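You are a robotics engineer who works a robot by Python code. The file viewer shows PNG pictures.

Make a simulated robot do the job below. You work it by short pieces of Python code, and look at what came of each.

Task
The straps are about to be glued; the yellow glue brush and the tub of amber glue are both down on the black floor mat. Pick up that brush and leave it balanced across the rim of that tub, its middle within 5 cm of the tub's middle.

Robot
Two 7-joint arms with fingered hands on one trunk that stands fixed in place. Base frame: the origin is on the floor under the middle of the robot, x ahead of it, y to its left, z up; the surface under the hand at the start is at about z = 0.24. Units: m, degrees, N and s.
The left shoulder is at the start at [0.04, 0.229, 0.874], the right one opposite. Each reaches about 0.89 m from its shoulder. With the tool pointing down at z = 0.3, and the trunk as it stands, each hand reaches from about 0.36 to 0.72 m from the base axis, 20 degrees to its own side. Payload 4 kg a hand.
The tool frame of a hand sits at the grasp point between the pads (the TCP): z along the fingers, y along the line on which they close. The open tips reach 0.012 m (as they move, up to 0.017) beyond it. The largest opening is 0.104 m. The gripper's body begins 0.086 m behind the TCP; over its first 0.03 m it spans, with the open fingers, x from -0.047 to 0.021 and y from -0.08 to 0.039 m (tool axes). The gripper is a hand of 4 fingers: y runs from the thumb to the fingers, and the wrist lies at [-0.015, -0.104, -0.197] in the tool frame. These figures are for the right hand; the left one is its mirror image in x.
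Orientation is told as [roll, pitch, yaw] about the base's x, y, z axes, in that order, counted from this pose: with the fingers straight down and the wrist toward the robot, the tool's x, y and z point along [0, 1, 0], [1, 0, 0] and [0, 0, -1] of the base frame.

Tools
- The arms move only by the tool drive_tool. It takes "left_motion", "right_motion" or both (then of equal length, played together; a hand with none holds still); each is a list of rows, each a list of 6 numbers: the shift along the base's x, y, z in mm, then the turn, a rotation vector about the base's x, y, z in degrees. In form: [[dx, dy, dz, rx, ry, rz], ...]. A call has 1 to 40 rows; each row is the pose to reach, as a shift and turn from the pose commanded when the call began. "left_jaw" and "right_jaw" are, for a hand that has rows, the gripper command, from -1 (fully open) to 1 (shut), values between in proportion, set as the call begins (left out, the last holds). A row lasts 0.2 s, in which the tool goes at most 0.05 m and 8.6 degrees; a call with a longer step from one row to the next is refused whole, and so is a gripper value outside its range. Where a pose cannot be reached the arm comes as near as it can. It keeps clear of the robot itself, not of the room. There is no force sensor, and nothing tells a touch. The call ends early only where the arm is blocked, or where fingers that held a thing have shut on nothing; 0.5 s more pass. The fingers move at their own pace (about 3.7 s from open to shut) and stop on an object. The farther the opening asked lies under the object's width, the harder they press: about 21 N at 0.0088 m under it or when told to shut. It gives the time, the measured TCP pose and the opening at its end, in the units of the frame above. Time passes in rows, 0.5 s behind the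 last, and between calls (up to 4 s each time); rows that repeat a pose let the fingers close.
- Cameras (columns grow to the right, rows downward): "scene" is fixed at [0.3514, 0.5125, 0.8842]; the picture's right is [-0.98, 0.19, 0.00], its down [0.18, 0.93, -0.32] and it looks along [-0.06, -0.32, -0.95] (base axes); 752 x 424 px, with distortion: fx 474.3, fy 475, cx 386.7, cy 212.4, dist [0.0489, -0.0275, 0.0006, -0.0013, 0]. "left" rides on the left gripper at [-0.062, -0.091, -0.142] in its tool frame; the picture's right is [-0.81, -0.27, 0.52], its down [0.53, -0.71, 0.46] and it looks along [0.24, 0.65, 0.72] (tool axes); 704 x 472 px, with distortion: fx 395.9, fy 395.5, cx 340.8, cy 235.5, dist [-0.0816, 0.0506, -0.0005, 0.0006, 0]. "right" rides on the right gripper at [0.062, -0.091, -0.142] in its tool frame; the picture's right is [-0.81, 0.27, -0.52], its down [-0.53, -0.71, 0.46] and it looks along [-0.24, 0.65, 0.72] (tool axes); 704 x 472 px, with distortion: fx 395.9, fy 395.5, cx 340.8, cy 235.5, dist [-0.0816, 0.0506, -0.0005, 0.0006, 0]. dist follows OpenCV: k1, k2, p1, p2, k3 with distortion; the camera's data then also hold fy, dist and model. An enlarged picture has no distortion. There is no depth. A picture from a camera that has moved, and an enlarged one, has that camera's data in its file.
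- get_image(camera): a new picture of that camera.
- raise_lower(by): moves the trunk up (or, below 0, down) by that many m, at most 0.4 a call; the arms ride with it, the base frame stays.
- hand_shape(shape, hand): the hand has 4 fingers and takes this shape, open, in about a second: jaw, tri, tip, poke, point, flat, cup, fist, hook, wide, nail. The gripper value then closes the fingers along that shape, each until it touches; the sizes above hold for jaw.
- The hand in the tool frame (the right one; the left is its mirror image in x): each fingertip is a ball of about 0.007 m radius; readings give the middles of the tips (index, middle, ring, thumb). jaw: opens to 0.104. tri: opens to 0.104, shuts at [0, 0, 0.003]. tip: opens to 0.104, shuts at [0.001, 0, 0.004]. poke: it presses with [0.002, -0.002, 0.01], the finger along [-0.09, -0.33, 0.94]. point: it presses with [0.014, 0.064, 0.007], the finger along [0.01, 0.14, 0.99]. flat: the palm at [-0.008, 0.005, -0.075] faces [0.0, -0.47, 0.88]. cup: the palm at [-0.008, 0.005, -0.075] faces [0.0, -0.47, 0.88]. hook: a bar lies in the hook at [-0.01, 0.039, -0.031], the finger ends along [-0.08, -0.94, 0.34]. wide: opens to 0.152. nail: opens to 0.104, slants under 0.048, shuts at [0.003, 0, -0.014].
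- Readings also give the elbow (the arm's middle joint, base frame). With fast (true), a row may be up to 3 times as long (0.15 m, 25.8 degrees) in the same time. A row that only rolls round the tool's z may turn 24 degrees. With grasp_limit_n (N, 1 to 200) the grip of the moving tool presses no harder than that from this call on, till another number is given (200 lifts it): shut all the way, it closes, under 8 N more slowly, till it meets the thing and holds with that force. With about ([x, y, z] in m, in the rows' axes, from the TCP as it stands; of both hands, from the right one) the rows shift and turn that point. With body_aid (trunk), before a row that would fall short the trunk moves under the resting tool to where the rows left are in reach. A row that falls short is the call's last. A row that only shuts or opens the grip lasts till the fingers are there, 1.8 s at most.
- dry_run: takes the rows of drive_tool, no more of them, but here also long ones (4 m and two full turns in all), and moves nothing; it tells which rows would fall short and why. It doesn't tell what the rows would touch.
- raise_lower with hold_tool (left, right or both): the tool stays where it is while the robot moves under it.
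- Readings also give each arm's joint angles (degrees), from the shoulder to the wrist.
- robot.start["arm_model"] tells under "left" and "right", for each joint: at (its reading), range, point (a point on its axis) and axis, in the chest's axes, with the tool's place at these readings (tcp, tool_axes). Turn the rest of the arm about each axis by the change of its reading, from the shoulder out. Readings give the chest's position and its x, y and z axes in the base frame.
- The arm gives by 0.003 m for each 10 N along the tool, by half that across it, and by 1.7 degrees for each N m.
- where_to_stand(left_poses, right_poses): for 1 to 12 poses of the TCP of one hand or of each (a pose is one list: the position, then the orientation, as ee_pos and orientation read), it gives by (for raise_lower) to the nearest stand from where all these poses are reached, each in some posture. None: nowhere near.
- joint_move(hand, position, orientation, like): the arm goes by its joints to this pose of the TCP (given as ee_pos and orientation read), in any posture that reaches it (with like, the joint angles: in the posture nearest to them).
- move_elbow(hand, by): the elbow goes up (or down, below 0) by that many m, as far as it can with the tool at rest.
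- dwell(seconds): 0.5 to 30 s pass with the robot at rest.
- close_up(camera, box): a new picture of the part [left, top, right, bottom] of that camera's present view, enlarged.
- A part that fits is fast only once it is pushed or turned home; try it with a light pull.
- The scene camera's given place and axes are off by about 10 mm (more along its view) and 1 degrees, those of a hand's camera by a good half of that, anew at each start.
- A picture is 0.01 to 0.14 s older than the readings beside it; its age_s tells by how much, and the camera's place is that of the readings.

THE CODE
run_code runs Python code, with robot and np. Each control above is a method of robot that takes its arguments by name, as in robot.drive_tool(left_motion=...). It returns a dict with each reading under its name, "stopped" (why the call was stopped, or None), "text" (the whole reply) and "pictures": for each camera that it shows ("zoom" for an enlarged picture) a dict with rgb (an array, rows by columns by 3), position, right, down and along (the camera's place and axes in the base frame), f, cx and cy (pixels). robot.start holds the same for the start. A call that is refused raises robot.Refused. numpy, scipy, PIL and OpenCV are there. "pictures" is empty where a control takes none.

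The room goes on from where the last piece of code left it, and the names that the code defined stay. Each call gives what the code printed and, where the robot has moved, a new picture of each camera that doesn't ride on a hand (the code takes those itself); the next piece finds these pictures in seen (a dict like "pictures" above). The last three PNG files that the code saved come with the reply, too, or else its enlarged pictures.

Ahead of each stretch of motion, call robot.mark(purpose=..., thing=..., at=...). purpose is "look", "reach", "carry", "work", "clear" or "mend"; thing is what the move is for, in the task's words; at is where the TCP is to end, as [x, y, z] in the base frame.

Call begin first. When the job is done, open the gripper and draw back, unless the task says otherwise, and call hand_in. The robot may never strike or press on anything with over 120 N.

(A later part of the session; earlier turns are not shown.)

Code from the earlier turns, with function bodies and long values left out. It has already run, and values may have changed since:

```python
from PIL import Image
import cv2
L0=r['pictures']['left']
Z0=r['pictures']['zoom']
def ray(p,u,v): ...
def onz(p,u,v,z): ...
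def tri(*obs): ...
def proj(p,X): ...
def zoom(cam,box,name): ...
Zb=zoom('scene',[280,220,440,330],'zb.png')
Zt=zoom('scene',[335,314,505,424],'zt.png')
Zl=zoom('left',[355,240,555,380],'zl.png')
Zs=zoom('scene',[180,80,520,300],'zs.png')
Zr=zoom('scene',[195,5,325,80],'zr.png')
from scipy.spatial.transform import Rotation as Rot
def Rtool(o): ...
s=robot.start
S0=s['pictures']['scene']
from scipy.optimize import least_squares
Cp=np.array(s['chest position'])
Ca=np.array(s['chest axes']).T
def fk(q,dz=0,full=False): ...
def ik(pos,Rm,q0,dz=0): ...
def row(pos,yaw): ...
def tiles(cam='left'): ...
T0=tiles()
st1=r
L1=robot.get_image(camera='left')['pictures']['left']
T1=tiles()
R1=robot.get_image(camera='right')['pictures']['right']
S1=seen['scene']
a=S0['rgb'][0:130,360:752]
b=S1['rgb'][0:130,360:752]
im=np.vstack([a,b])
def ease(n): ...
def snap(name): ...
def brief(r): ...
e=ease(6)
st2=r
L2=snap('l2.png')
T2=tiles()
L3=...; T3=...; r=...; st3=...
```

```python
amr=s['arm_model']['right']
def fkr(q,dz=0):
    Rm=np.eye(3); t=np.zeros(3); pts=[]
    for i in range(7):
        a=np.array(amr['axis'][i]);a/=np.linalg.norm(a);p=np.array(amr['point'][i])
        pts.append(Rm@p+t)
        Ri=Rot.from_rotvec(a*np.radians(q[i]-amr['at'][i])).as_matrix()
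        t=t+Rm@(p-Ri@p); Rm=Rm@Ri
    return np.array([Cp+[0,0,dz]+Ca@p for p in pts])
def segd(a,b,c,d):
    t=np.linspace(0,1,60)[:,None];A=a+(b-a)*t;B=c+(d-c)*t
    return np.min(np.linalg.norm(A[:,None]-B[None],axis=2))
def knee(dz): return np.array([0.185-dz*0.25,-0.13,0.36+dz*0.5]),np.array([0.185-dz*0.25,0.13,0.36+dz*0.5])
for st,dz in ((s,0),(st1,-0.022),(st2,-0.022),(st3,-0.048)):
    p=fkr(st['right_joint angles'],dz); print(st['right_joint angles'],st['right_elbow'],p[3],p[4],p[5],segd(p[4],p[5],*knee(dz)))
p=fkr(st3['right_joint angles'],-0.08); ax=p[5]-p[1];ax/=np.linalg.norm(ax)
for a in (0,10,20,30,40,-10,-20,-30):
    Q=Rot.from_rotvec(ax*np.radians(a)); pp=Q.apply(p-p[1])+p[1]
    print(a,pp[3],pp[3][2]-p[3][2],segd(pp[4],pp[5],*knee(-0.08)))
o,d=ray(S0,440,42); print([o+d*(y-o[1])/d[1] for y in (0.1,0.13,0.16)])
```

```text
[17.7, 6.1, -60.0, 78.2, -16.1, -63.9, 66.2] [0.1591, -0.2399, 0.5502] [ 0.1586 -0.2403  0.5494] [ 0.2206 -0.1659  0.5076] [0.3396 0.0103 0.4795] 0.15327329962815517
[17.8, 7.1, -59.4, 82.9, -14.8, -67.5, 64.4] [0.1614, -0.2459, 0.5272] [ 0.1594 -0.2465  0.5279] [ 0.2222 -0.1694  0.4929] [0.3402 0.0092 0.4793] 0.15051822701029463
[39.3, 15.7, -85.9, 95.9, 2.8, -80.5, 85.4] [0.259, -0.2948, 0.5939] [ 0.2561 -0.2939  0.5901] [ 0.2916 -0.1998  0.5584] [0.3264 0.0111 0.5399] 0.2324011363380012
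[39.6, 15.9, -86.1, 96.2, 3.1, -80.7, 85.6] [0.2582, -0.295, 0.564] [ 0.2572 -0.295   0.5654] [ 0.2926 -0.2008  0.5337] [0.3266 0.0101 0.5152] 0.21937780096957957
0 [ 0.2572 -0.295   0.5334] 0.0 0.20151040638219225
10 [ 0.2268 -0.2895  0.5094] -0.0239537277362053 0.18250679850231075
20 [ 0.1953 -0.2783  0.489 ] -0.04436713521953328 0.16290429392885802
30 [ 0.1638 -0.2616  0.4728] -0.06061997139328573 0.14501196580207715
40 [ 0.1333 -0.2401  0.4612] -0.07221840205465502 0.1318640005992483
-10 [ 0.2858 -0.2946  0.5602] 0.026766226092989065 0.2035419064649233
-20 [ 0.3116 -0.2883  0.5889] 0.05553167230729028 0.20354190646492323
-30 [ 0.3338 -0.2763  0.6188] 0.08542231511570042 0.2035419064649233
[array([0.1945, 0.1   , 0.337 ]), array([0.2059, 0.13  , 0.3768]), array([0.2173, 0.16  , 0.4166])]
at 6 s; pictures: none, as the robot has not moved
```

```python
for m in ([0,0,-40,0,0,0],[0,0,60,0,0,0],[40,0,0,0,0,0],[-40,0,0,0,0,0],[-80,0,0,0,0,0],[0,40,0,0,0,0],[0,-60,0,0,0,0],[0,0,0,0,0,20],[0,0,0,0,0,-10],[0,0,0,0,0,-25]):
    print(m,robot.dry_run(right_motion=[list(np.array(m)*k/4) for k in (1,2,3,4)])['text'].split('\n')[0])
for z in (0.09,0.07,0.05,0.03,0.016):
    print(z,robot.where_to_stand(left_poses=[[0.388,0.345,z,0,0,4]])['text'])
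cur=np.array(st3['left_ee_pos'])
print(robot.dry_run(left_motion=[row([0.388,0.345,z],0) for z in (0.1,0.06,0.04,0.03,0.02,0.012)])['text'])
print(st3['text'])
```

```text
[0, 0, -40, 0, 0, 0] every row is in reach
[0, 0, 60, 0, 0, 0] every row is in reach
[40, 0, 0, 0, 0, 0] every row is in reach
[-40, 0, 0, 0, 0, 0] every row is in reach
[-80, 0, 0, 0, 0, 0] right hand would fall short: row 4 (row 4: the arm would meet the robot's body; short by 0.021 m and 0.0 degrees; no clear posture reaches the last pose from here; it does with the tool turned by [0.0, 15.0, 0.0] degrees about the base axes; with body_aid the robot looks for a place from which the rows are in reach)
[0, 40, 0, 0, 0, 0] every row is in reach
[0, -60, 0, 0, 0, 0] every row is in reach
[0, 0, 0, 0, 0, 20] every row is in reach
[0, 0, 0, 0, 0, -10] every row is in reach
[0, 0, 0, 0, 0, -25] every row is in reach
0.09 by: 0.0
0.07 by: 0.0
0.05 by: None
0.03 by: None
0.016 by: None
left hand would fall short: row 3, 4, 5, 6 (row 3: the arm would meet the robot's body; short by 0.006 m and 0.0 degrees; no clear posture reaches the last pose from here; with body_aid the robot looks for a place from which the rows are in reach)
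left fingertips at the last pose, as now bent (base frame): [[0.419, 0.337, 0.008], [0.418, 0.355, 0.008], [0.379, 0.368, 0.067], [0.357, 0.341, 0.009]]
time: 6.3
left_ee_pos: [0.3763, 0.3441, 0.1584]
left_orientation: [0.1, 0.1, 3.7]
left_width: 0.0465
left_shape: tri
left_fingertips: [[-0.0085, 0.0296, 0.005], [0.009, 0.031, 0.0042], [0.025, -0.0068, -0.0541], [-0.0002, -0.0302, 0.0025]]
left_joint angles: [-14.8, 17.7, -0.4, 82.4, 16.8, -30.2, 2.9]
left_elbow: [-0.0125, 0.3331, 0.5024]
right_ee_pos: [0.4391, 0.0233, 0.3157]
right_orientation: [0.3, 0.1, 0.0]
right_width: 0.1037
right_shape: jaw
right_fingertips: [[0.006, 0.0577, 0.0032], [-0.0109, 0.0589, 0.0042], [-0.0286, 0.0587, -0.0002], [-0.0001, -0.0594, 0.0017]]
right_joint angles: [39.6, 15.9, -86.1, 96.2, 3.1, -80.7, 85.6]
right_elbow: [0.2582, -0.295, 0.564]
right hand out of reach, approached as far as the arm can: row 1 (row 1: the arm would meet the robot's body; short by 0.032 m and 0.0 degrees)
trunk travel left (down, up): [-0.032, 0.475]
chest position: [0.0108, -0.0046, 0.8285]
chest axes: [[0.9999, 0.0001, -0.0132], [0.0, 1.0, 0.0071], [0.0132, -0.0071, 0.9999]]
at 6 s; pictures: scene
```

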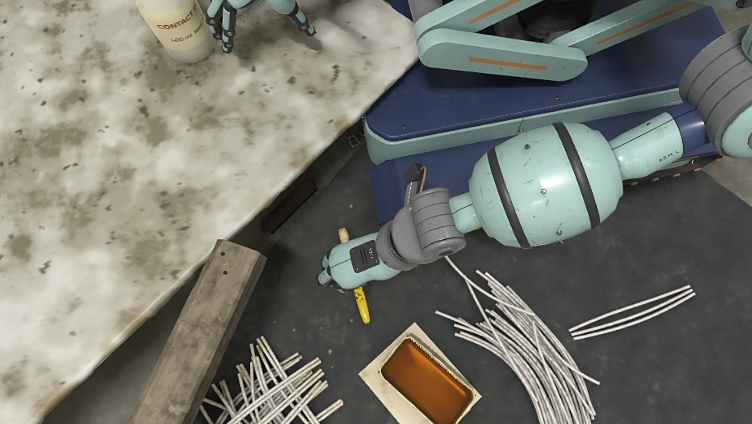

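```python
Zf3=zoom('left',[255,200,375,290],'zf3.png')
Zth3=zoom('left',[295,325,415,415],'zth3.png')
Zb3=zoom('left',[350,245,610,420],'zb3.png')
for t in st3['left_fingertips']:
    X=np.array(st3['left_ee_pos'])+Rtool(st3['left_orientation'])@np.array(t)
    d=np.linalg.norm(X-Zf3['position'])
    print(proj(Zf3,X),proj(Zth3,X),0.007/d*Zf3['f'],0.007/d*Zth3['f'])
def rowp(pos,o,st):
    Rr=Rtool(o)@Rtool(st['left_orientation']).T
    return list((np.array(pos)-np.array(st['left_ee_pos']))*1000)+list(np.degrees(Rot.from_matrix(Rr).as_rotvec()))
for y,o in ((0.345,[0,0,-5]),(0.345,[0,0,-12]),(0.36,[0,0,4]),(0.37,[0,0,4]),(0.345,[-5,0,4]),(0.345,[-10,0,4]),(0.345,[0,8,4]),(0.345,[0,15,4]),(0.35,[-5,5,4]),(0.35,[-5,5,0]),(0.355,[0,5,0])):
    print(y,o,robot.dry_run(left_motion=[rowp([0.388,y,z],o,st3) for z in (0.1,0.06,0.05,0.04,0.03,0.02,0.01)])['text'].split('\n')[0][:170])
```

```text
[477.9927 302.2605] [ 268.7543 -345.9381] 73.74987904340784 71.84114243465524
[323.8826 381.4949] [ 118.6328 -268.7544] 71.61908012666555 69.76549118664177
[-242.8237  605.5939] [-433.4065  -50.4553] 97.10453697785665 94.59135340373153
[584.6972 933.5822] [372.6971 269.0443] 86.22299328321544 83.99143730060784
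0.345 [0, 0, -5] left hand would fall short: row 6, 7 (row 6: the arm is stretched; short by 0.012 m and 0.0 degrees; no clear posture reaches the last pose from here; with body_aid the r
0.345 [0, 0, -12] left hand would fall short: row 5, 6, 7 (row 5: the arm is stretched; short by 0.006 m and 0.0 degrees; no clear posture reaches the last pose from here; with body_aid th
0.36 [0, 0, 4] left hand would fall short: row 6, 7 (row 6: the arm is stretched; short by 0.01 m and 0.0 degrees; no clear posture reaches the last pose from here; with body_aid the ro
0.37 [0, 0, 4] left hand would fall short: row 5, 6, 7 (row 5: the arm is stretched; short by 0.004 m and 0.0 degrees; no clear posture reaches the last pose from here; with body_aid th
0.345 [-5, 0, 4] left hand would fall short: row 5, 6, 7 (row 5: the arm is stretched; short by 0.004 m and 0.0 degrees; no clear posture reaches the last pose from here; with body_aid th
0.345 [-10, 0, 4] left hand would fall short: row 5, 6, 7 (row 5: the arm is stretched; short by 0.009 m and 0.0 degrees; no clear posture reaches the last pose from here; with body_aid th
0.345 [0, 8, 4] left hand would fall short: row 6, 7 (row 6: the arm is stretched; short by 0.009 m and 0.0 degrees; no clear posture reaches the last pose from here; with body_aid the r
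0.345 [0, 15, 4] left hand would fall short: row 6, 7 (row 6: the arm is stretched; short by 0.011 m and 0.0 degrees; no clear posture reaches the last pose from here; with body_aid the r
0.35 [-5, 5, 4] left hand would fall short: row 6, 7 (row 6: the arm is stretched; short by 0.012 m and 0.0 degrees; no clear posture reaches the last pose from here; with body_aid the r
0.35 [-5, 5, 0] left hand would fall short: row 5, 6, 7 (row 5: the arm is stretched; short by 0.006 m and 0.0 degrees; no clear posture reaches the last pose from here; with body_aid th
0.355 [0, 5, 0] left hand would fall short: row 5, 6, 7 (row 5: the arm is stretched; short by 0.009 m and 0.0 degrees; no clear posture reaches the last pose from here; with body_aid th
at 6 s; pictures: scene, zf3.png, zth3.png, zb3.png
```

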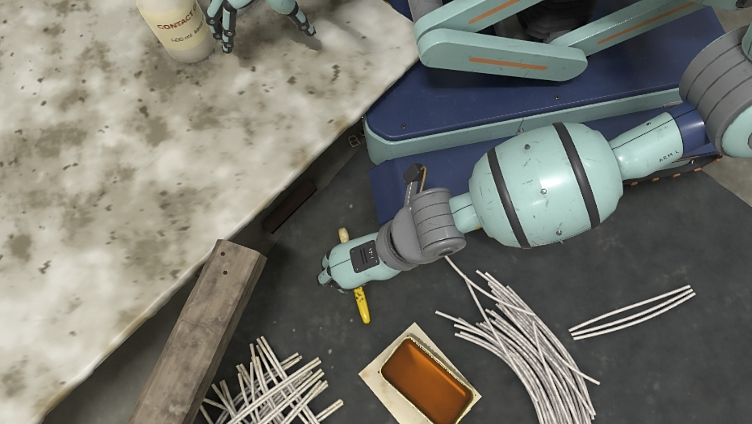

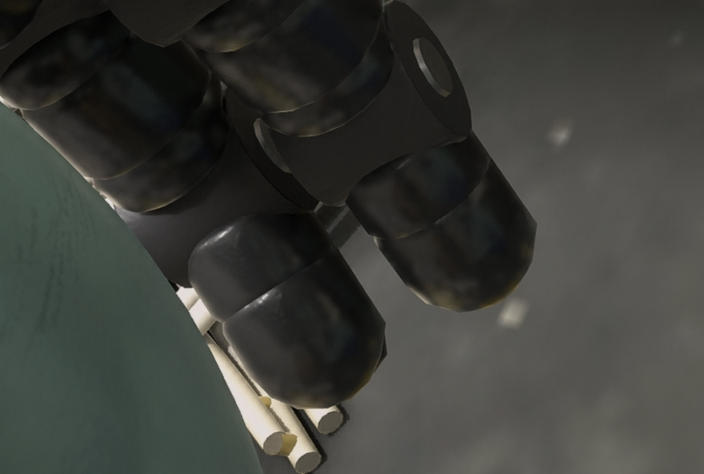

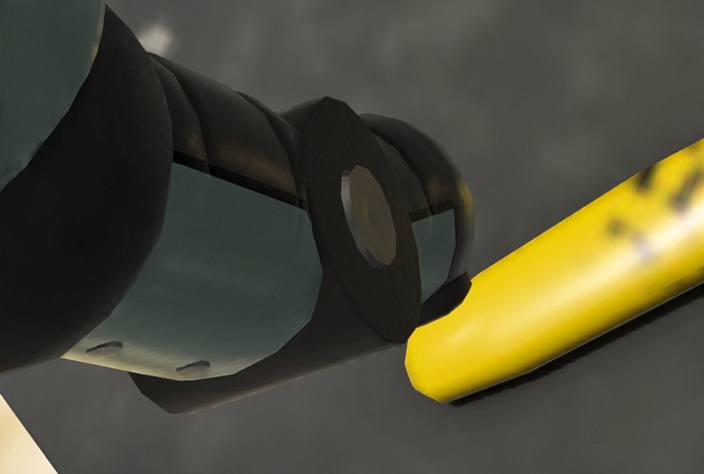

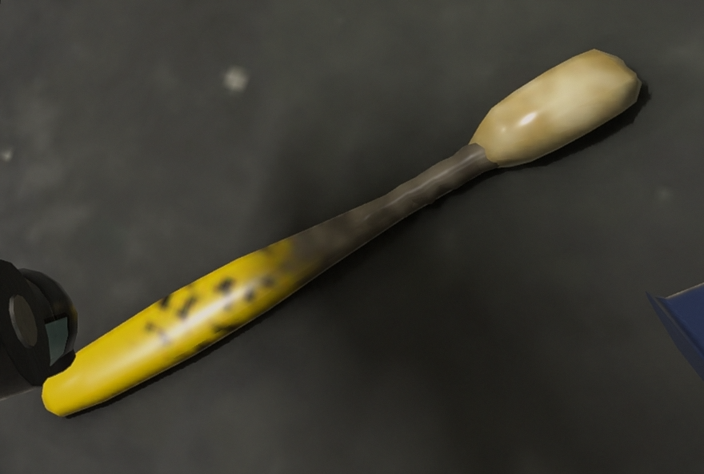

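```python
from scipy import ndimage as ndi
def projN(p,X):
    d=X-np.array(p['position']);z=d@p['along'];x=d@p['right']/z;y=d@p['down']/z
    if p.get('dist') is not None:
        k1,k2,p1,p2,k3=p['dist'];r2=x*x+y*y;s_=1+k1*r2+k2*r2*r2
        x,y=x*s_+2*p1*x*y+p2*(r2+2*x*x),y*s_+p1*(r2+2*y*y)+2*p2*x*y
    return p['cx']+p['f']*x,p['cy']+p.get('fy',p['f'])*y
def ortho(ps,x0,x1,y0,y1,z,res=0.0004):
    xs=np.arange(x0,x1,res);ys=np.arange(y0,y1,res)
    X=np.stack(list(np.meshgrid(xs,ys))+[np.full((len(ys),len(xs)),z)],-1)
    out=np.zeros(X.shape,np.uint8)
    for p in ps:
        u,v=projN(p,X);h,w=p['rgb'].shape[:2]
        m=(u>=0)&(u<w-1)&(v>=0)&(v<h-1)
        im=cv2.remap(p['rgb'],u.astype('f4'),v.astype('f4'),cv2.INTER_LINEAR);out[m]=im[m]
    return out
views=[[L0]+T0,[L1]+T1,[L2]+T2,[L3]+T3,[S0,Z0,Zb,Zt]]
os_=[ortho(v,0.26,0.62,0.10,0.56,0.005,0.0008) for v in views]
def gam(i): return (255*(i/255.)**0.7).astype('u1')
Image.fromarray(gam(np.hstack([os_[0],os_[2],os_[3],os_[4]]))).save('ortho.png')
```

```text
at 6 s; pictures: ortho.png
```

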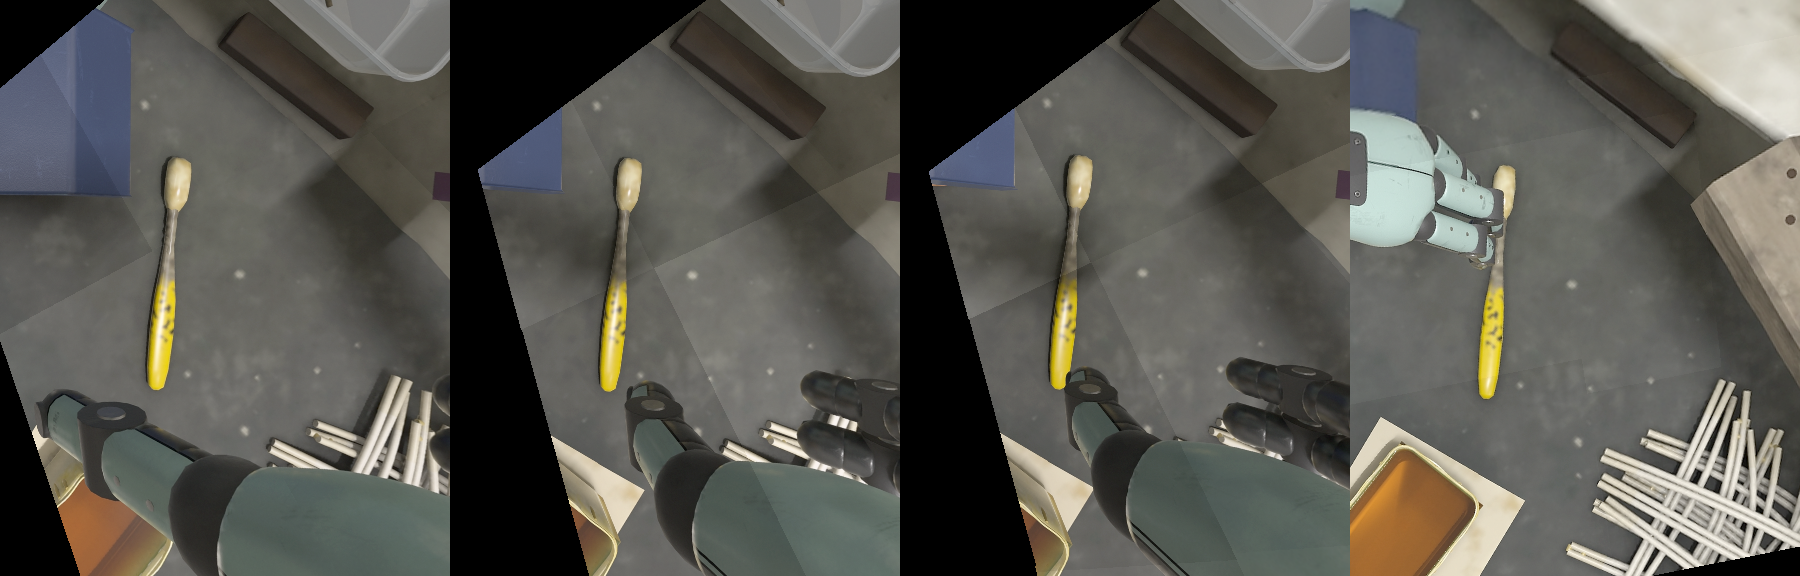

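```python
spots=[(145,105),(239,274),(188,374),(259,377),(318,370),(245,431),(169,123),(357,345)]
spotsW=[np.array([0.26+u*0.0008,0.10+v*0.0008]) for u,v in spots]
vis={0:range(8),1:[0,1,2,3,4,5,6,7],2:[0,1,2,3,4,6,7],3:[0,1,3,4,5,6,7],4:[0,1,2,3,4,5,6,7]}
def best(ps,X):
    b=None
    for p in ps:
        u,v=proj(p,X);h,w=p['rgb'].shape[:2]
        if 15<u<w-15 and 15<v<h-15 and (b is None or p['f']>b['f']): b=p
    return b
def blob(ps,c,z=0.005,w=0.006):
    p=best(ps,[c[0],c[1],z]);res=0.0002
    im=ortho([p],c[0]-w,c[0]+w,c[1]-w,c[1]+w,z,res).astype(float).mean(2)
    im[im==0]=np.median(im)
    g=ndi.gaussian_filter(im,6);j,i=np.unravel_index(g.argmax(),g.shape)
    return np.array([c[0]-w+i*res,c[1]-w+j*res,z]),g.max()-np.median(g)
obs=[]
for k,v in enumerate(views):
    for i in vis[k]:
        c=spotsW[i]+(np.array([-0.0142,0.0085]) if k==4 else 0)
        X,a=blob(v,c); print(k,i,X[:2],round(a,1))
        d=X-v[0]['position'];obs.append((k,i,d/np.linalg.norm(d)))
```

```text
0 0 [0.3756 0.1836] 43.7
0 1 [0.4514 0.3194] 47.6
0 2 [0.4098 0.3992] 38.5
0 3 [0.4652 0.4018] 24.3
0 4 [0.5134 0.3964] 37.1
0 5 [0.4554 0.444 ] 55.1
0 6 [0.3948 0.2044] 7.8
0 7 [0.5452 0.3758] 19.1
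1 0 [0.3768 0.1818] 41.6
1 1 [0.4528 0.3174] 51.4
1 2 [0.4114 0.3972] 36.3
1 3 [0.4668 0.3998] 23.0
1 4 [0.515  0.3942] 39.2
1 5 [0.4576 0.4424] 53.9
1 6 [0.3964 0.203 ] 7.1
1 7 [0.547  0.3736] 19.5
2 0 [0.3772 0.1844] 42.5
2 1 [0.4536 0.3202] 56.1
2 2 [0.412  0.4002] 35.7
2 3 [0.4682 0.403 ] 22.0
2 4 [0.5158 0.397 ] 41.8
2 6 [0.3962 0.2044] 6.7
2 7 [0.5478 0.3764] 21.2
3 0 [0.3774 0.1822] 43.0
3 1 [0.4536 0.3182] 51.2
3 3 [0.4678 0.401 ] 22.6
3 4 [0.516  0.3954] 38.2
3 5 [0.458 0.443] 75.2
3 6 [0.3968 0.2036] 7.7
3 7 [0.548  0.3748] 18.2
4 0 [0.36   0.1905] 42.7
4 1 [0.437  0.3275] 49.3
4 2 [0.396  0.4081] 36.6
4 3 [0.452  0.4103] 24.5
4 4 [0.5002 0.4045] 37.9
4 5 [0.4422 0.4529] 53.0
4 6 [0.3792 0.2129] 7.5
4 7 [0.532  0.3837] 19.1
at 6 s; pictures: none, as the robot has not moved
```

```python
obs=[o for o in obs if o[1]!=6]
states=[s,st1,st2,st3,None]
campos=[np.array(v[0]['position']) for v in views]
# fingertip observations: (view, tool-frame point, nominal world ray)
ft=[(3,st3['left_fingertips'][0],ray(Zf3,462,237)[1]),(3,st3['left_fingertips'][1],ray(Zf3,310,335)[1]),(3,st3['left_fingertips'][3],ray(Zth3,388,200)[1])]
fs=[(np.array([0.5097,0.0288,0.2756]),ray(Zr,195,345)[1]),(np.array([0.3926,0.0227,0.2773]),ray(Zr,628,252)[1])]
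def Rv(v): return Rot.from_rotvec(np.radians(v)).as_matrix()
def camcorr(x,k):
    if states[k] is None: return campos[k]+x[6:9]/1000,Rv(x[9:12])
    A=Rtool(states[k]['left_orientation']); n=x[13+6*k:19+6*k]
    return campos[k]+A@x[0:3]/1000+n[:3]/1000, Rv(n[3:])@Rv(A@x[3:6])
def solve(extra=[],nextra=0,X0=[]):
    nv=len(states);b=13+6*nv
    def f(x):
        r=list(x[0:3]/4)+list(x[3:6]/0.5)+list(x[6:9]/np.array([7,7,12]))+list(x[9:12]/0.8)+[(x[12]-4)/3]
        for k in range(nv): r+=list(x[13+6*k:16+6*k]/0.7)+list(x[16+6*k:19+6*k]/0.1)
        C=[camcorr(x,k) for k in range(nv)]
        for k,i,d in obs:
            X=np.r_[x[b+2*i:b+2*i+2],x[12]]/1000;o,Rc=C[k];e=X-o
            r+=list((e/np.linalg.norm(e)-Rc@d)/0.0007)
        for k,t,d in ft:
            A=Rtool(states[k]['left_orientation']);X=np.array(states[k]['left_ee_pos'])+A@np.array(t)
            e=X-campos[k]-A@x[0:3]/1000;r+=list((e/np.linalg.norm(e)-Rv(A@x[3:6])@d)/0.005)
        for X,d in fs:
            o,Rc=C[4];e=X-o;r+=list((e/np.linalg.norm(e)-Rc@d)/0.003)
        for k,i,d in extra:
            X=x[b+16+3*i:b+19+3*i]/1000;o,Rc=C[k];e=X-o
            r+=list((e/np.linalg.norm(e)-Rc@d)/0.0012)
        r+=list(x[b+12:b+14]-spotsW[6]*1000)
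        return np.array(r)
    x0=np.r_[np.zeros(12),4,np.zeros(6*nv),np.ravel(spotsW)*1000,np.ravel(X0)*1000]
    R_=least_squares(f,x0);sd=np.sqrt(np.diag(np.linalg.inv(R_.jac.T@R_.jac)))
    print('cost',R_.cost,'\nx',R_.x[:13],'\nsd',sd[:13]);return R_.x
xs=solve()
def corr(p,k=None,st=None):
    q=dict(p)
    if k is not None: o,Rc=camcorr(xs,k)
    else:
        A=Rtool(st['left_orientation']);o=np.array(p['position'])+A@xs[0:3]/1000;Rc=Rv(A@xs[3:6])
    q['position']=o
    for a in('right','down','along'): q[a]=Rc@np.array(p[a])
    return q
cb,cl,c3=corr(Zb,4),corr(Zl,0),corr(Zb3,3)
print('handle end',tri((cb,403,395),(cl,86,404),(c3,46,402)))
print('head end',tri((cb,305,31),(cl,575,64),(c3,622,66)))
print('neck/head',tri((cb,325,112),(cl,463,149),(c3,486,154)))
print('mark',tri((cb,364,260),(cl,244,284),(c3,226,285)))
print('base corner',tri((corr(Zs,4),423,240),(cl,558,223),(c3,646,291)))
os_=[ortho([corr(p,k) for p in views[k]],0.35,0.44,0.21,0.43,0.011,0.00025) for k in (0,2,3,4)]
Image.fromarray(gam(np.hstack(os_))).save('ortho.png')
```

```text
cost 13.777603456961739 
x [ 1.8465 -5.3929  0.6595 -0.0497  0.028   0.1498  3.5291 -5.4214 -2.462
 -0.1012 -0.5144  0.1288  2.5369] 
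sd [1.3055 1.1541 1.6765 0.2625 0.3154 0.2797 5.3482 5.7035 3.9376 0.3901
 0.3561 0.3008 2.1835]
handle end (array([0.3805, 0.4119, 0.0047]), [0.0001358301417755858, 0.00037250314506232017, 0.0002436915401950482])
head end (array([0.3965, 0.2286, 0.0129]), [0.00014422541513393636, 0.0002230636630614864, 0.00027927798077752173])
neck/head (array([0.3943, 0.2682, 0.0031]), [0.0007868997761731038, 0.00045478496907487467, 0.0007731400698521299])
mark (array([0.3878, 0.3463, 0.0103]), [0.0005901066143604443, 5.302504680866191e-05, 0.0005895089109000955])
base corner (array([0.32  , 0.2562, 0.1408]), [0.016056353219797596, 0.010692894598733843, 0.007800343451957379])
at 6 s; pictures: ortho.png
```

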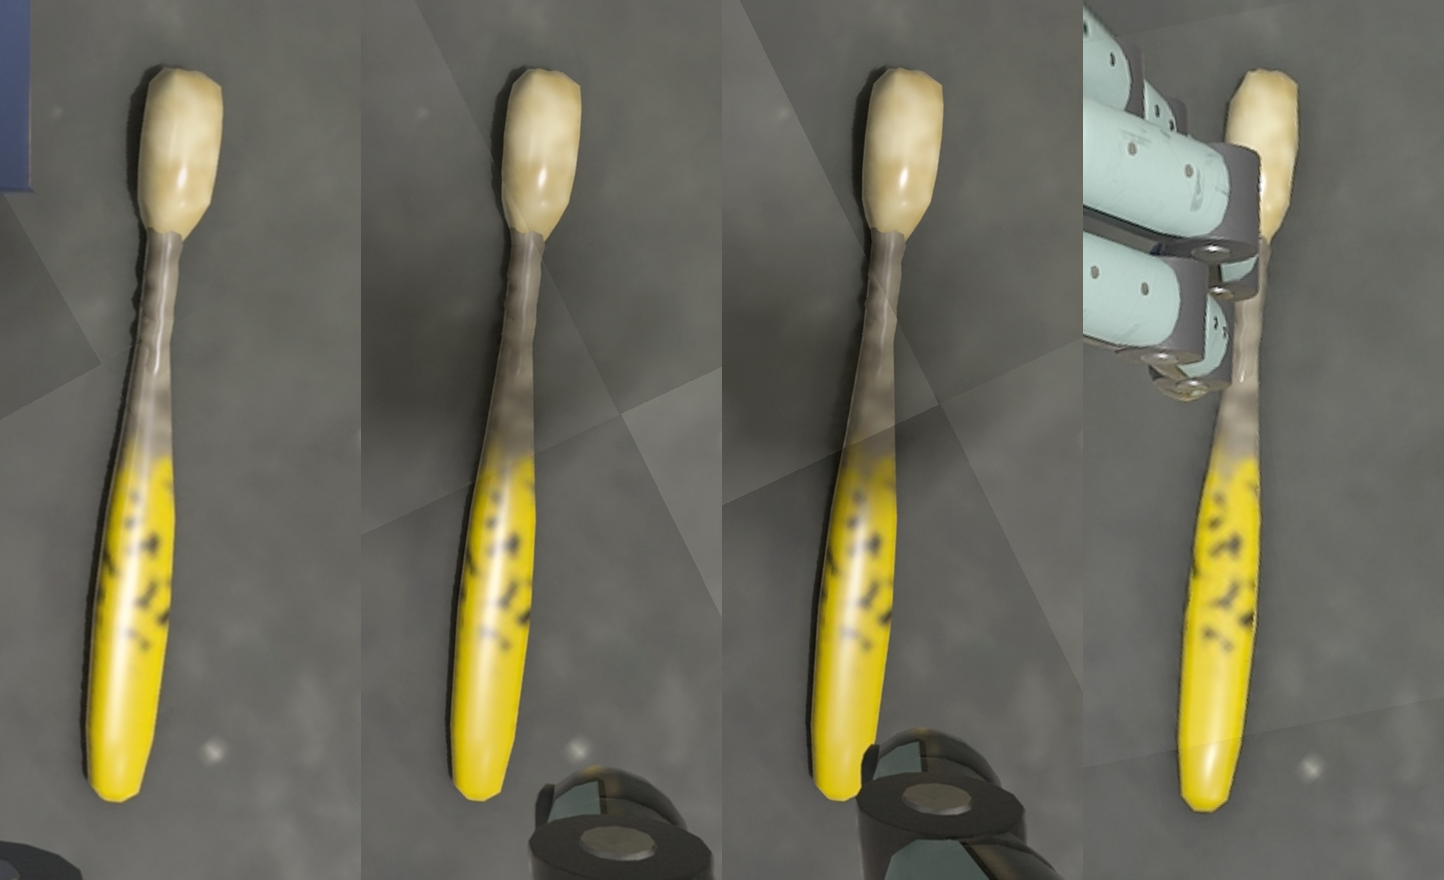

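```python
robot.mark(purpose='reach',thing='yellow glue brush',at=[0.386,0.352,0.013])
r=robot.raise_lower(by=-0.032); brief(r); st4=r; print(r['right_joint angles'],r['chest position'])
L4=snap('l4.png'); T4=tiles()
for y,o in ((0.34,[0,0,-5]),(0.35,[0,0,0]),(0.35,[0,0,5]),(0.36,[0,0,5]),(0.37,[0,0,5]),(0.34,[-5,0,5]),(0.35,[-5,0,5]),(0.34,[-10,0,5]),(0.345,[-3,0,0]),(0.355,[0,0,0]),(0.355,[0,-3,0])):
    print(y,o,robot.dry_run(left_motion=[rowp([0.387,y,z],o,st4) for z in (0.1,0.06,0.04,0.02,0.01,0.0,-0.01)])['text'].split('\n')[0][27:130])
```

```text
{'time': 7.1, 'stopped': None, 'left_ee_pos': [0.3761, 0.3433, 0.1556], 'left_orientation': [0.0, 0.1, 3.7], 'left_width': 0.0465, 'left_fingertips': [[-0.0085, 0.0296, 0.005], [0.009, 0.031, 0.0042], [0.025, -0.0068, -0.0541], [-0.0002, -0.0302, 0.0025]], 'left_joint angles': [-14.5, 17.6, -0.6, 81.7, 16.9, -29.8, 2.8], 'right_ee_pos': [0.4377, 0.0226, 0.3125], 'trunk travel left (down, up)': [-0.029, 0.477]}
  >> right hand out of reach, approached as far as the arm can: row 1 (row 1: the arm would meet the robot's body; short by 0.029 m and 0.0 degrees)
[39.4, 15.8, -86.2, 95.6, 2.8, -80.2, 85.7] [0.0109, -0.0047, 0.8286]
0.34 [0, 0, -5]  row 4, 5, 6, 7 (row 4: the arm is stretched; short by 0.007 m and 0.0 degrees; no clear posture reache
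0.35 [0, 0, 0]  row 4, 5, 6, 7 (row 4: the arm is stretched; short by 0.007 m and 0.0 degrees; no clear posture reache
0.35 [0, 0, 5]  row 4, 5, 6, 7 (row 4: the arm is stretched; short by 0.005 m and 0.0 degrees; no clear posture reache
0.36 [0, 0, 5]  row 4, 5, 6, 7 (row 4: the arm is stretched; short by 0.007 m and 0.0 degrees; no clear posture reache
0.37 [0, 0, 5]  row 4, 5, 6, 7 (row 4: the arm is stretched; short by 0.009 m and 0.0 degrees; no clear posture reache
0.34 [-5, 0, 5]  row 4, 5, 6, 7 (row 4: the arm is stretched; short by 0.008 m and 0.0 degrees; no clear posture reache
0.35 [-5, 0, 5]  row 4, 5, 6, 7 (row 4: the arm is stretched; short by 0.01 m and 0.0 degrees; no clear posture reaches
0.34 [-10, 0, 5]  row 4, 5, 6, 7 (row 4: the arm is stretched; short by 0.014 m and 0.0 degrees; no clear posture reache
0.345 [-3, 0, 0]  row 4, 5, 6, 7 (row 4: the arm is stretched; short by 0.009 m and 0.0 degrees; no clear posture reache
0.355 [0, 0, 0]  row 4, 5, 6, 7 (row 4: the arm is stretched; short by 0.008 m and 0.0 degrees; no clear posture reache
0.355 [0, -3, 0]  row 4, 5, 6, 7 (row 4: the arm is stretched; short by 0.01 m and 0.0 degrees; no clear posture reaches
at 7 s; pictures: scene, l4.png
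```

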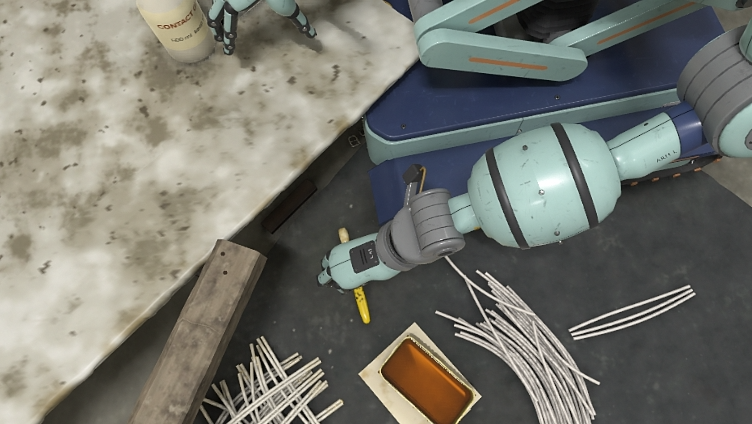

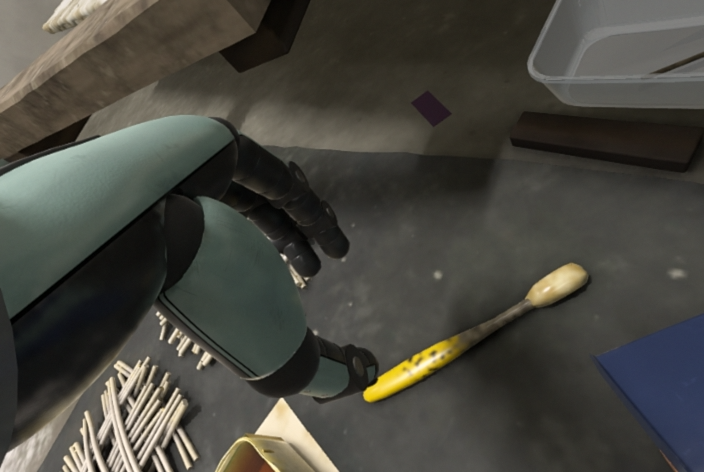

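```python
for y,o,z in ((0.36,[0,0,5],0.02),(0.36,[0,0,5],0.013),(0.36,[0,0,5],0.025),(0.35,[0,5,10],0.013),(0.37,[0,5,25],0.013),(0.35,[0,8,20],0.013)):
    print(y,o,z,robot.dry_run(left_motion=[rowp([0.387,y,zz],o,st4) for zz in (0.06,z)])['text'].split('\n')[0])
    print('   ',robot.where_to_stand(left_poses=[[0.387,y,z]+o])['text'])
try:
    print(robot.dry_run(left_motion=[rowp([0.387,0.36,zz],[0,0,5],st4) for zz in (0.06,0.013)],body_aid='trunk')['text'])
except Exception as ex: print('ERR',ex)
for z in (0.07,0.06,0.05,0.04,0.03):
    print(z,robot.where_to_stand(left_poses=[[0.387,0.37,z,0,0,5]])['text'])
for m in ([0,0,-100,0,0,0],[-20,0,-40,0,0,0],[-100,0,0,0,0,0],[0,0,-5,0,0,0],[0,0,0,0,0,0]):
    print(m,robot.dry_run(right_motion=[list(np.array(m)*k/4) for k in (1,2,3,4)])['text'].split('\n')[0])
Zk=zoom('scene',[340,0,752,232],'zk.png')
R1=robot.get_image(camera='right')['pictures']['right']; Image.fromarray(R1['rgb']).save('r1.png')
```

```text
0.36 [0, 0, 5] 0.02 left hand would fall short: row 2 (row 2: the arm is stretched; short by 0.006 m and 0.0 degrees; no clear posture reaches the last pose from here; with body_aid the robot looks for a place from which the rows are in reach)
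    by: None
0.36 [0, 0, 5] 0.013 left hand would fall short: row 2 (row 2: the arm is stretched; short by 0.015 m and 0.0 degrees; no clear posture reaches the last pose from here; with body_aid the robot looks for a place from which the rows are in reach)
    by: None
0.36 [0, 0, 5] 0.025 every row is in reach
    by: None
0.35 [0, 5, 10] 0.013 left hand would fall short: row 2 (row 2: the arm would meet the robot's body; short by 0.03 m and 0.0 degrees; no clear posture reaches the last pose from here; with body_aid the robot looks for a place from which the rows are in reach)
    by: None
0.37 [0, 5, 25] 0.013 left hand would fall short: row 2 (row 2: the arm would meet the robot's body; short by 0.024 m and 0.0 degrees; no clear posture reaches the last pose from here; with body_aid the robot looks for a place from which the rows are in reach)
    by: None
0.35 [0, 8, 20] 0.013 left hand would fall short: row 2 (row 2: the arm would meet the robot's body; short by 0.031 m and 0.0 degrees; no clear posture reaches the last pose from here; with body_aid the robot looks for a place from which the rows are in reach)
    by: None
left hand would fall short: row 2 (row 2: the arm is stretched; short by 0.015 m and 0.0 degrees; no clear posture reaches the last pose from here; with body_aid the robot looks for a place from which the rows are in reach)
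left fingertips at the last pose, as now bent (base frame): [[0.418, 0.353, 0.009], [0.417, 0.371, 0.009], [0.378, 0.384, 0.068], [0.357, 0.357, 0.01]]
0.07 by: 0.0
0.06 by: None
0.05 by: None
0.04 by: None
0.03 by: None
[0, 0, -100, 0, 0, 0] every row is in reach
[-20, 0, -40, 0, 0, 0] every row is in reach
[-100, 0, 0, 0, 0, 0] right hand would fall short: row 3, 4 (row 3: the arm would meet the robot's body; short by 0.012 m and 0.0 degrees; no clear posture reaches the last pose from here; it does with the tool turned by [0.0, 30.0, 0.0] degrees about the base axes; with body_aid the robot looks for a place from which the rows are in reach)
[0, 0, -5, 0, 0, 0] every row is in reach
[0, 0, 0, 0, 0, 0] every row is in reach
at 7 s; pictures: scene, zk.png, r1.png
```

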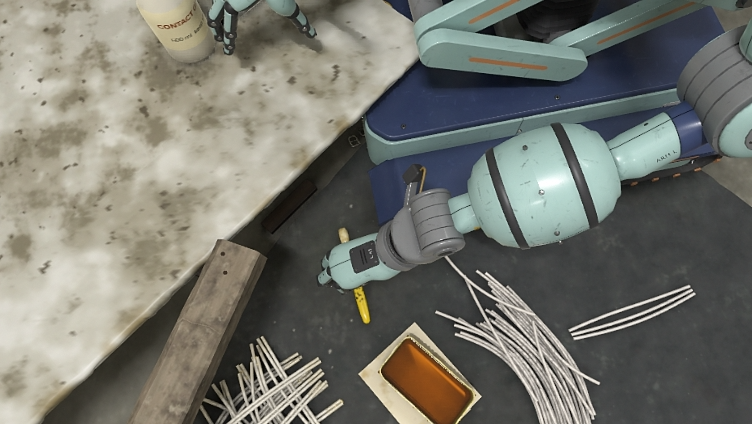

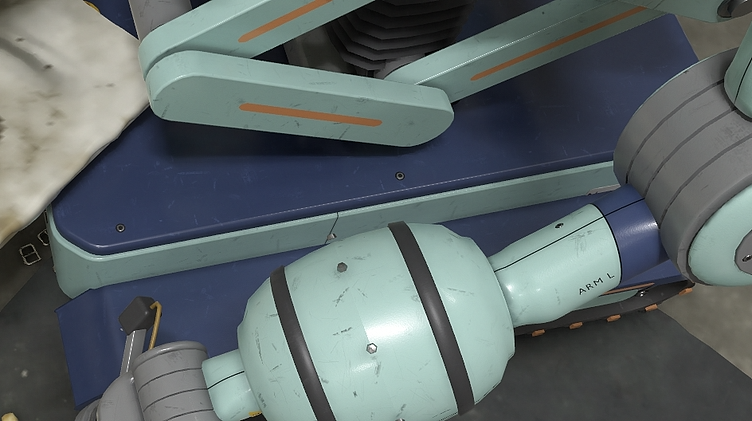

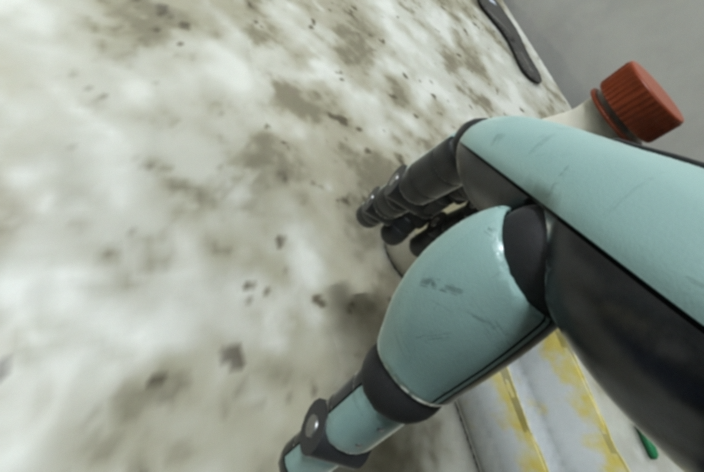

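```python
e=ease(6)
lm=np.array(rowp([0.386,0.352,0.105],[0,0,3],st4)); rm=np.array([5,-15,5,0,0,28])
d=robot.dry_run(left_motion=[list(lm*k) for k in e],right_motion=[list(rm*k) for k in e])['text'];print(d)
cs=corr(S0,4);print('bottle edge',onz(cs,210,50,0.24),onz(cs,190,63,0.24))
if d.startswith('every row'):
    robot.mark(purpose='reach',thing='yellow glue brush',at=[0.386,0.352,0.013])
    r=robot.drive_tool(left_motion=[list(lm*k) for k in e],right_motion=[list(rm*k) for k in e],left_jaw=0.33); brief(r); st5=r; print(r['right_joint angles'],r['chest position'])
    L5=snap('l5.png'); T5=tiles()
    r=robot.raise_lower(by=r['trunk travel left (down, up)'][0]); brief(r); st6=r; print(r['right_joint angles'],r['chest position'])
    L6=snap('l6.png'); T6=tiles()
```

```text
every row is in reach
left fingertips at the last pose, as now bent (base frame): [[0.417, 0.344, 0.101], [0.417, 0.362, 0.101], [0.378, 0.376, 0.16], [0.355, 0.35, 0.102]]
right fingertips at the last pose, as now bent (base frame): [[0.492, 0.041, 0.314], [0.501, 0.026, 0.313], [0.509, 0.011, 0.317], [0.391, -0.019, 0.315]]
bottle edge [ 0.5436 -0.0345  0.24  ] [ 0.5766 -0.0159  0.24  ]
{'time': 8.7, 'stopped': None, 'left_ee_pos': [0.3864, 0.3513, 0.1039], 'left_orientation': [0.2, 0.2, 3.2], 'left_width': 0.0342, 'left_fingertips': [[-0.0087, 0.025, 0.0039], [0.0086, 0.0237, 0.0033], [0.025, -0.0068, -0.0541], [-0.0002, -0.0248, 0.0024]], 'left_joint angles': [-7.3, 18.7, -5.7, 65.2, 21.6, -19.9, -0.3], 'right_ee_pos': [0.4434, 0.0064, 0.3169], 'trunk travel left (down, up)': [-0.029, 0.477]}
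  >> left joints allow a turn about the tool's z of: [10.0, -20.0]
  >> right joints allow a turn about the tool's z of: [30.0, -40.0]
[46.8, 25.2, -91.5, 100.1, 12.9, -58.7, 64.8] [0.0104, -0.0058, 0.8251]
{'time': 9.8, 'stopped': None, 'left_ee_pos': [0.3866, 0.352, 0.0773], 'left_orientation': [0.2, 0.2, 3.2], 'left_width': 0.0342, 'left_fingertips': [[-0.0087, 0.025, 0.0039], [0.0086, 0.0237, 0.0033], [0.025, -0.0068, -0.0541], [-0.0003, -0.0254, 0.0033]], 'left_joint angles': [-7.3, 18.7, -5.7, 65.4, 21.6, -20.1, -0.3], 'right_ee_pos': [0.4441, 0.0079, 0.2902], 'trunk travel left (down, up)': [0.0, 0.506]}
[47.0, 25.2, -91.7, 100.0, 13.0, -58.7, 65.0] [0.0108, -0.0057, 0.7973]
at 10 s; pictures: scene, l5.png, l6.png
```

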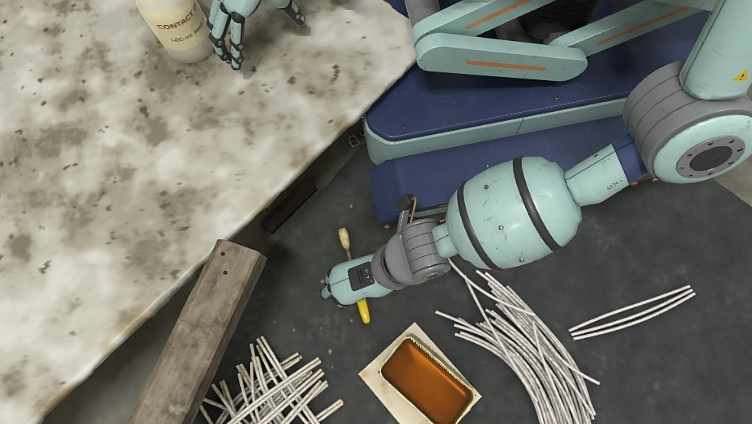

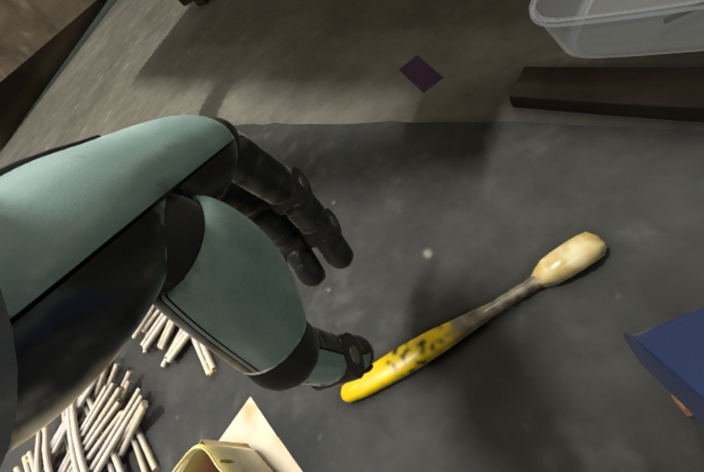

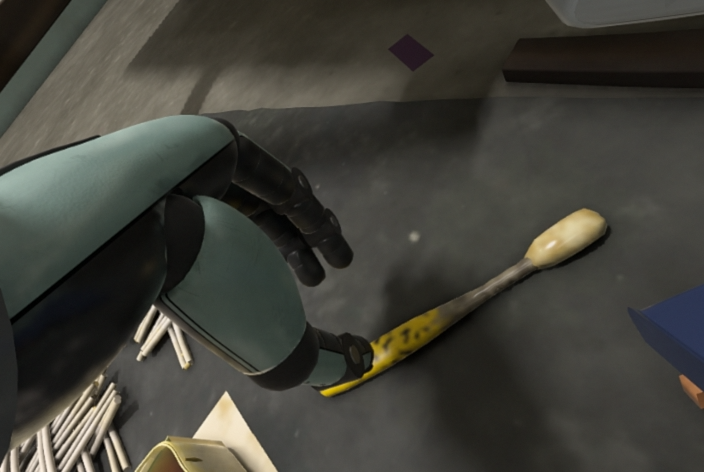

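```python
views+= [[L5]+T5,[L6]+T6]; states+=[st5,st6]; campos=[np.array(v[0]['position']) for v in views]
SP=xs[13+30:13+30+16].reshape(8,2)/1000
for k,ids in ((5,[1,7]),(6,[1])):
    st=states[k]
    for i in ids:
        cv=[corr(p,st=st) for p in views[k]]
        X,a=blob(cv,SP[i],z=xs[12]/1000); print(k,i,X,SP[i],a)
        d=X-cv[0]['position'];d/=np.linalg.norm(d)
        obs.append((k,i,Rv(Rtool(st['left_orientation'])@xs[3:6]).T@d))
# purple patch centre and paper corner in each view
def purple(k):
    st=states[k];cv=[corr(p,st=st) for p in views[k]]
    im=ortho(cv,0.57,0.68,0.20,0.30,0.001,0.0002).astype(float)
    m=ndi.binary_opening(ndi.gaussian_filter((im[...,0]+im[...,2])/2/(im[...,1]+1),1.5)>1.12,iterations=3)
    lab,n=ndi.label(m);cs_=[(abs(np.array(ndi.center_of_mass(lab==j))-[250,250]).sum(),j) for j in range(1,n+1)]
    m=lab==min(cs_)[1];j,i=ndi.center_of_mass(m);X=np.array([0.57+i*0.0002,0.20+j*0.0002,0.001]);print('purple',k,X,m.sum())
    d=X-cv[0]['position'];d/=np.linalg.norm(d);return Rv(Rtool(st['left_orientation'])@xs[3:6]).T@d
extra=[(k,0,purple(k)) for k in (0,1,2,3,5,6)]
xs=solve(extra,1,[[0.62,0.25,0.001]]);print(xs[-3:])
ims=[]
for k,c in ((2,(285,435)),(3,(265,435)),(5,(225,435)),(6,(190,435))):
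    ims.append(cv2.resize(views[k][0]['rgb'][c[1]-50:c[1]+37,c[0]-70:c[0]+70],None,fx=5,fy=5,interpolation=cv2.INTER_CUBIC))
Image.fromarray(np.vstack([np.hstack(ims[:2]),np.hstack(ims[2:])])).save('tubs.png')
Zb6=zoom('left',[310,280,490,410],'zb6.png')
Zh6=zoom('left',[450,195,630,325],'zh6.png')
for y,o in ((0.335,[0,0,-5]),(0.34,[0,0,0]),(0.345,[0,0,0]),(0.35,[0,0,0]),(0.345,[0,0,5]),(0.35,[0,0,5]),(0.355,[0,0,5]),(0.36,[0,0,5]),(0.34,[-5,0,5]),(0.345,[-3,0,3])):
    print(y,o,robot.dry_run(left_motion=[rowp([0.387,y,z],o,st6) for z in (0.06,0.04,0.02,0.01,0.0,-0.005,-0.01)])['text'].split('\n')[0][0:130])
```

```text
5 1 [0.4483 0.3194 0.0025] [0.4491 0.3204] 51.237577044870534
5 7 [0.5435 0.3757 0.0025] [0.5441 0.3769] 23.064022581646825
6 1 [0.4491 0.3208 0.0025] [0.4491 0.3204] 56.34080281708252
purple 0 [0.6323 0.252  0.001 ] 30461
purple 1 [0.6341 0.2497 0.001 ] 30739
purple 2 [0.6347 0.252  0.001 ] 30923
purple 3 [0.635  0.2503 0.001 ] 31035
purple 5 [0.6334 0.2495 0.001 ] 31029
purple 6 [0.6353 0.2512 0.001 ] 31438
cost 15.192010877165767 
x [ 1.9163 -5.2113  0.4953  0.0141 -0.0128  0.1373  3.8186 -5.5396 -3.199
 -0.1269 -0.4688  0.1482  2.7271] 
sd [1.116  1.1207 1.5767 0.2184 0.2521 0.2717 5.3312 5.6685 3.573  0.3826
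 0.3458 0.2953 2.0702]
[632.2028 250.8144   2.3607]
0.335 [0, 0, -5] left hand would fall short: row 7 (row 7: the arm is stretched; short by 0.008 m and 0.0 degrees; no clear posture reaches the las
0.34 [0, 0, 0] left hand would fall short: row 7 (row 7: the arm is stretched; short by 0.007 m and 0.0 degrees; no clear posture reaches the las
0.345 [0, 0, 0] left hand would fall short: row 7 (row 7: the arm is stretched; short by 0.008 m and 0.0 degrees; no clear posture reaches the las
0.35 [0, 0, 0] left hand would fall short: row 6, 7 (row 6: the arm is stretched; short by 0.003 m and 0.0 degrees; no clear posture reaches the 
0.345 [0, 0, 5] left hand would fall short: row 2, 3, 4, 5, 6, 7 (row 2: the arm would meet the robot's body; short by 0.009 m and 0.0 degrees; no
0.35 [0, 0, 5] left hand would fall short: row 7 (row 7: the arm is stretched; short by 0.007 m and 0.0 degrees; no clear posture reaches the las
0.355 [0, 0, 5] left hand would fall short: row 7 (row 7: the arm is stretched; short by 0.007 m and 0.0 degrees; no clear posture reaches the las
0.36 [0, 0, 5] left hand would fall short: row 6, 7 (row 6: the arm is stretched; short by 0.003 m and 0.0 degrees; no clear posture reaches the 
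0.34 [-5, 0, 5] left hand would fall short: row 6, 7 (row 6: the arm is stretched; short by 0.004 m and 0.0 degrees; no clear posture reaches the 
0.345 [-3, 0, 3] left hand would fall short: row 6, 7 (row 6: the arm is stretched; short by 0.004 m and 0.0 degrees; no clear posture reaches the
at 10 s; pictures: scene, tubs.png, zb6.png, zh6.png
```

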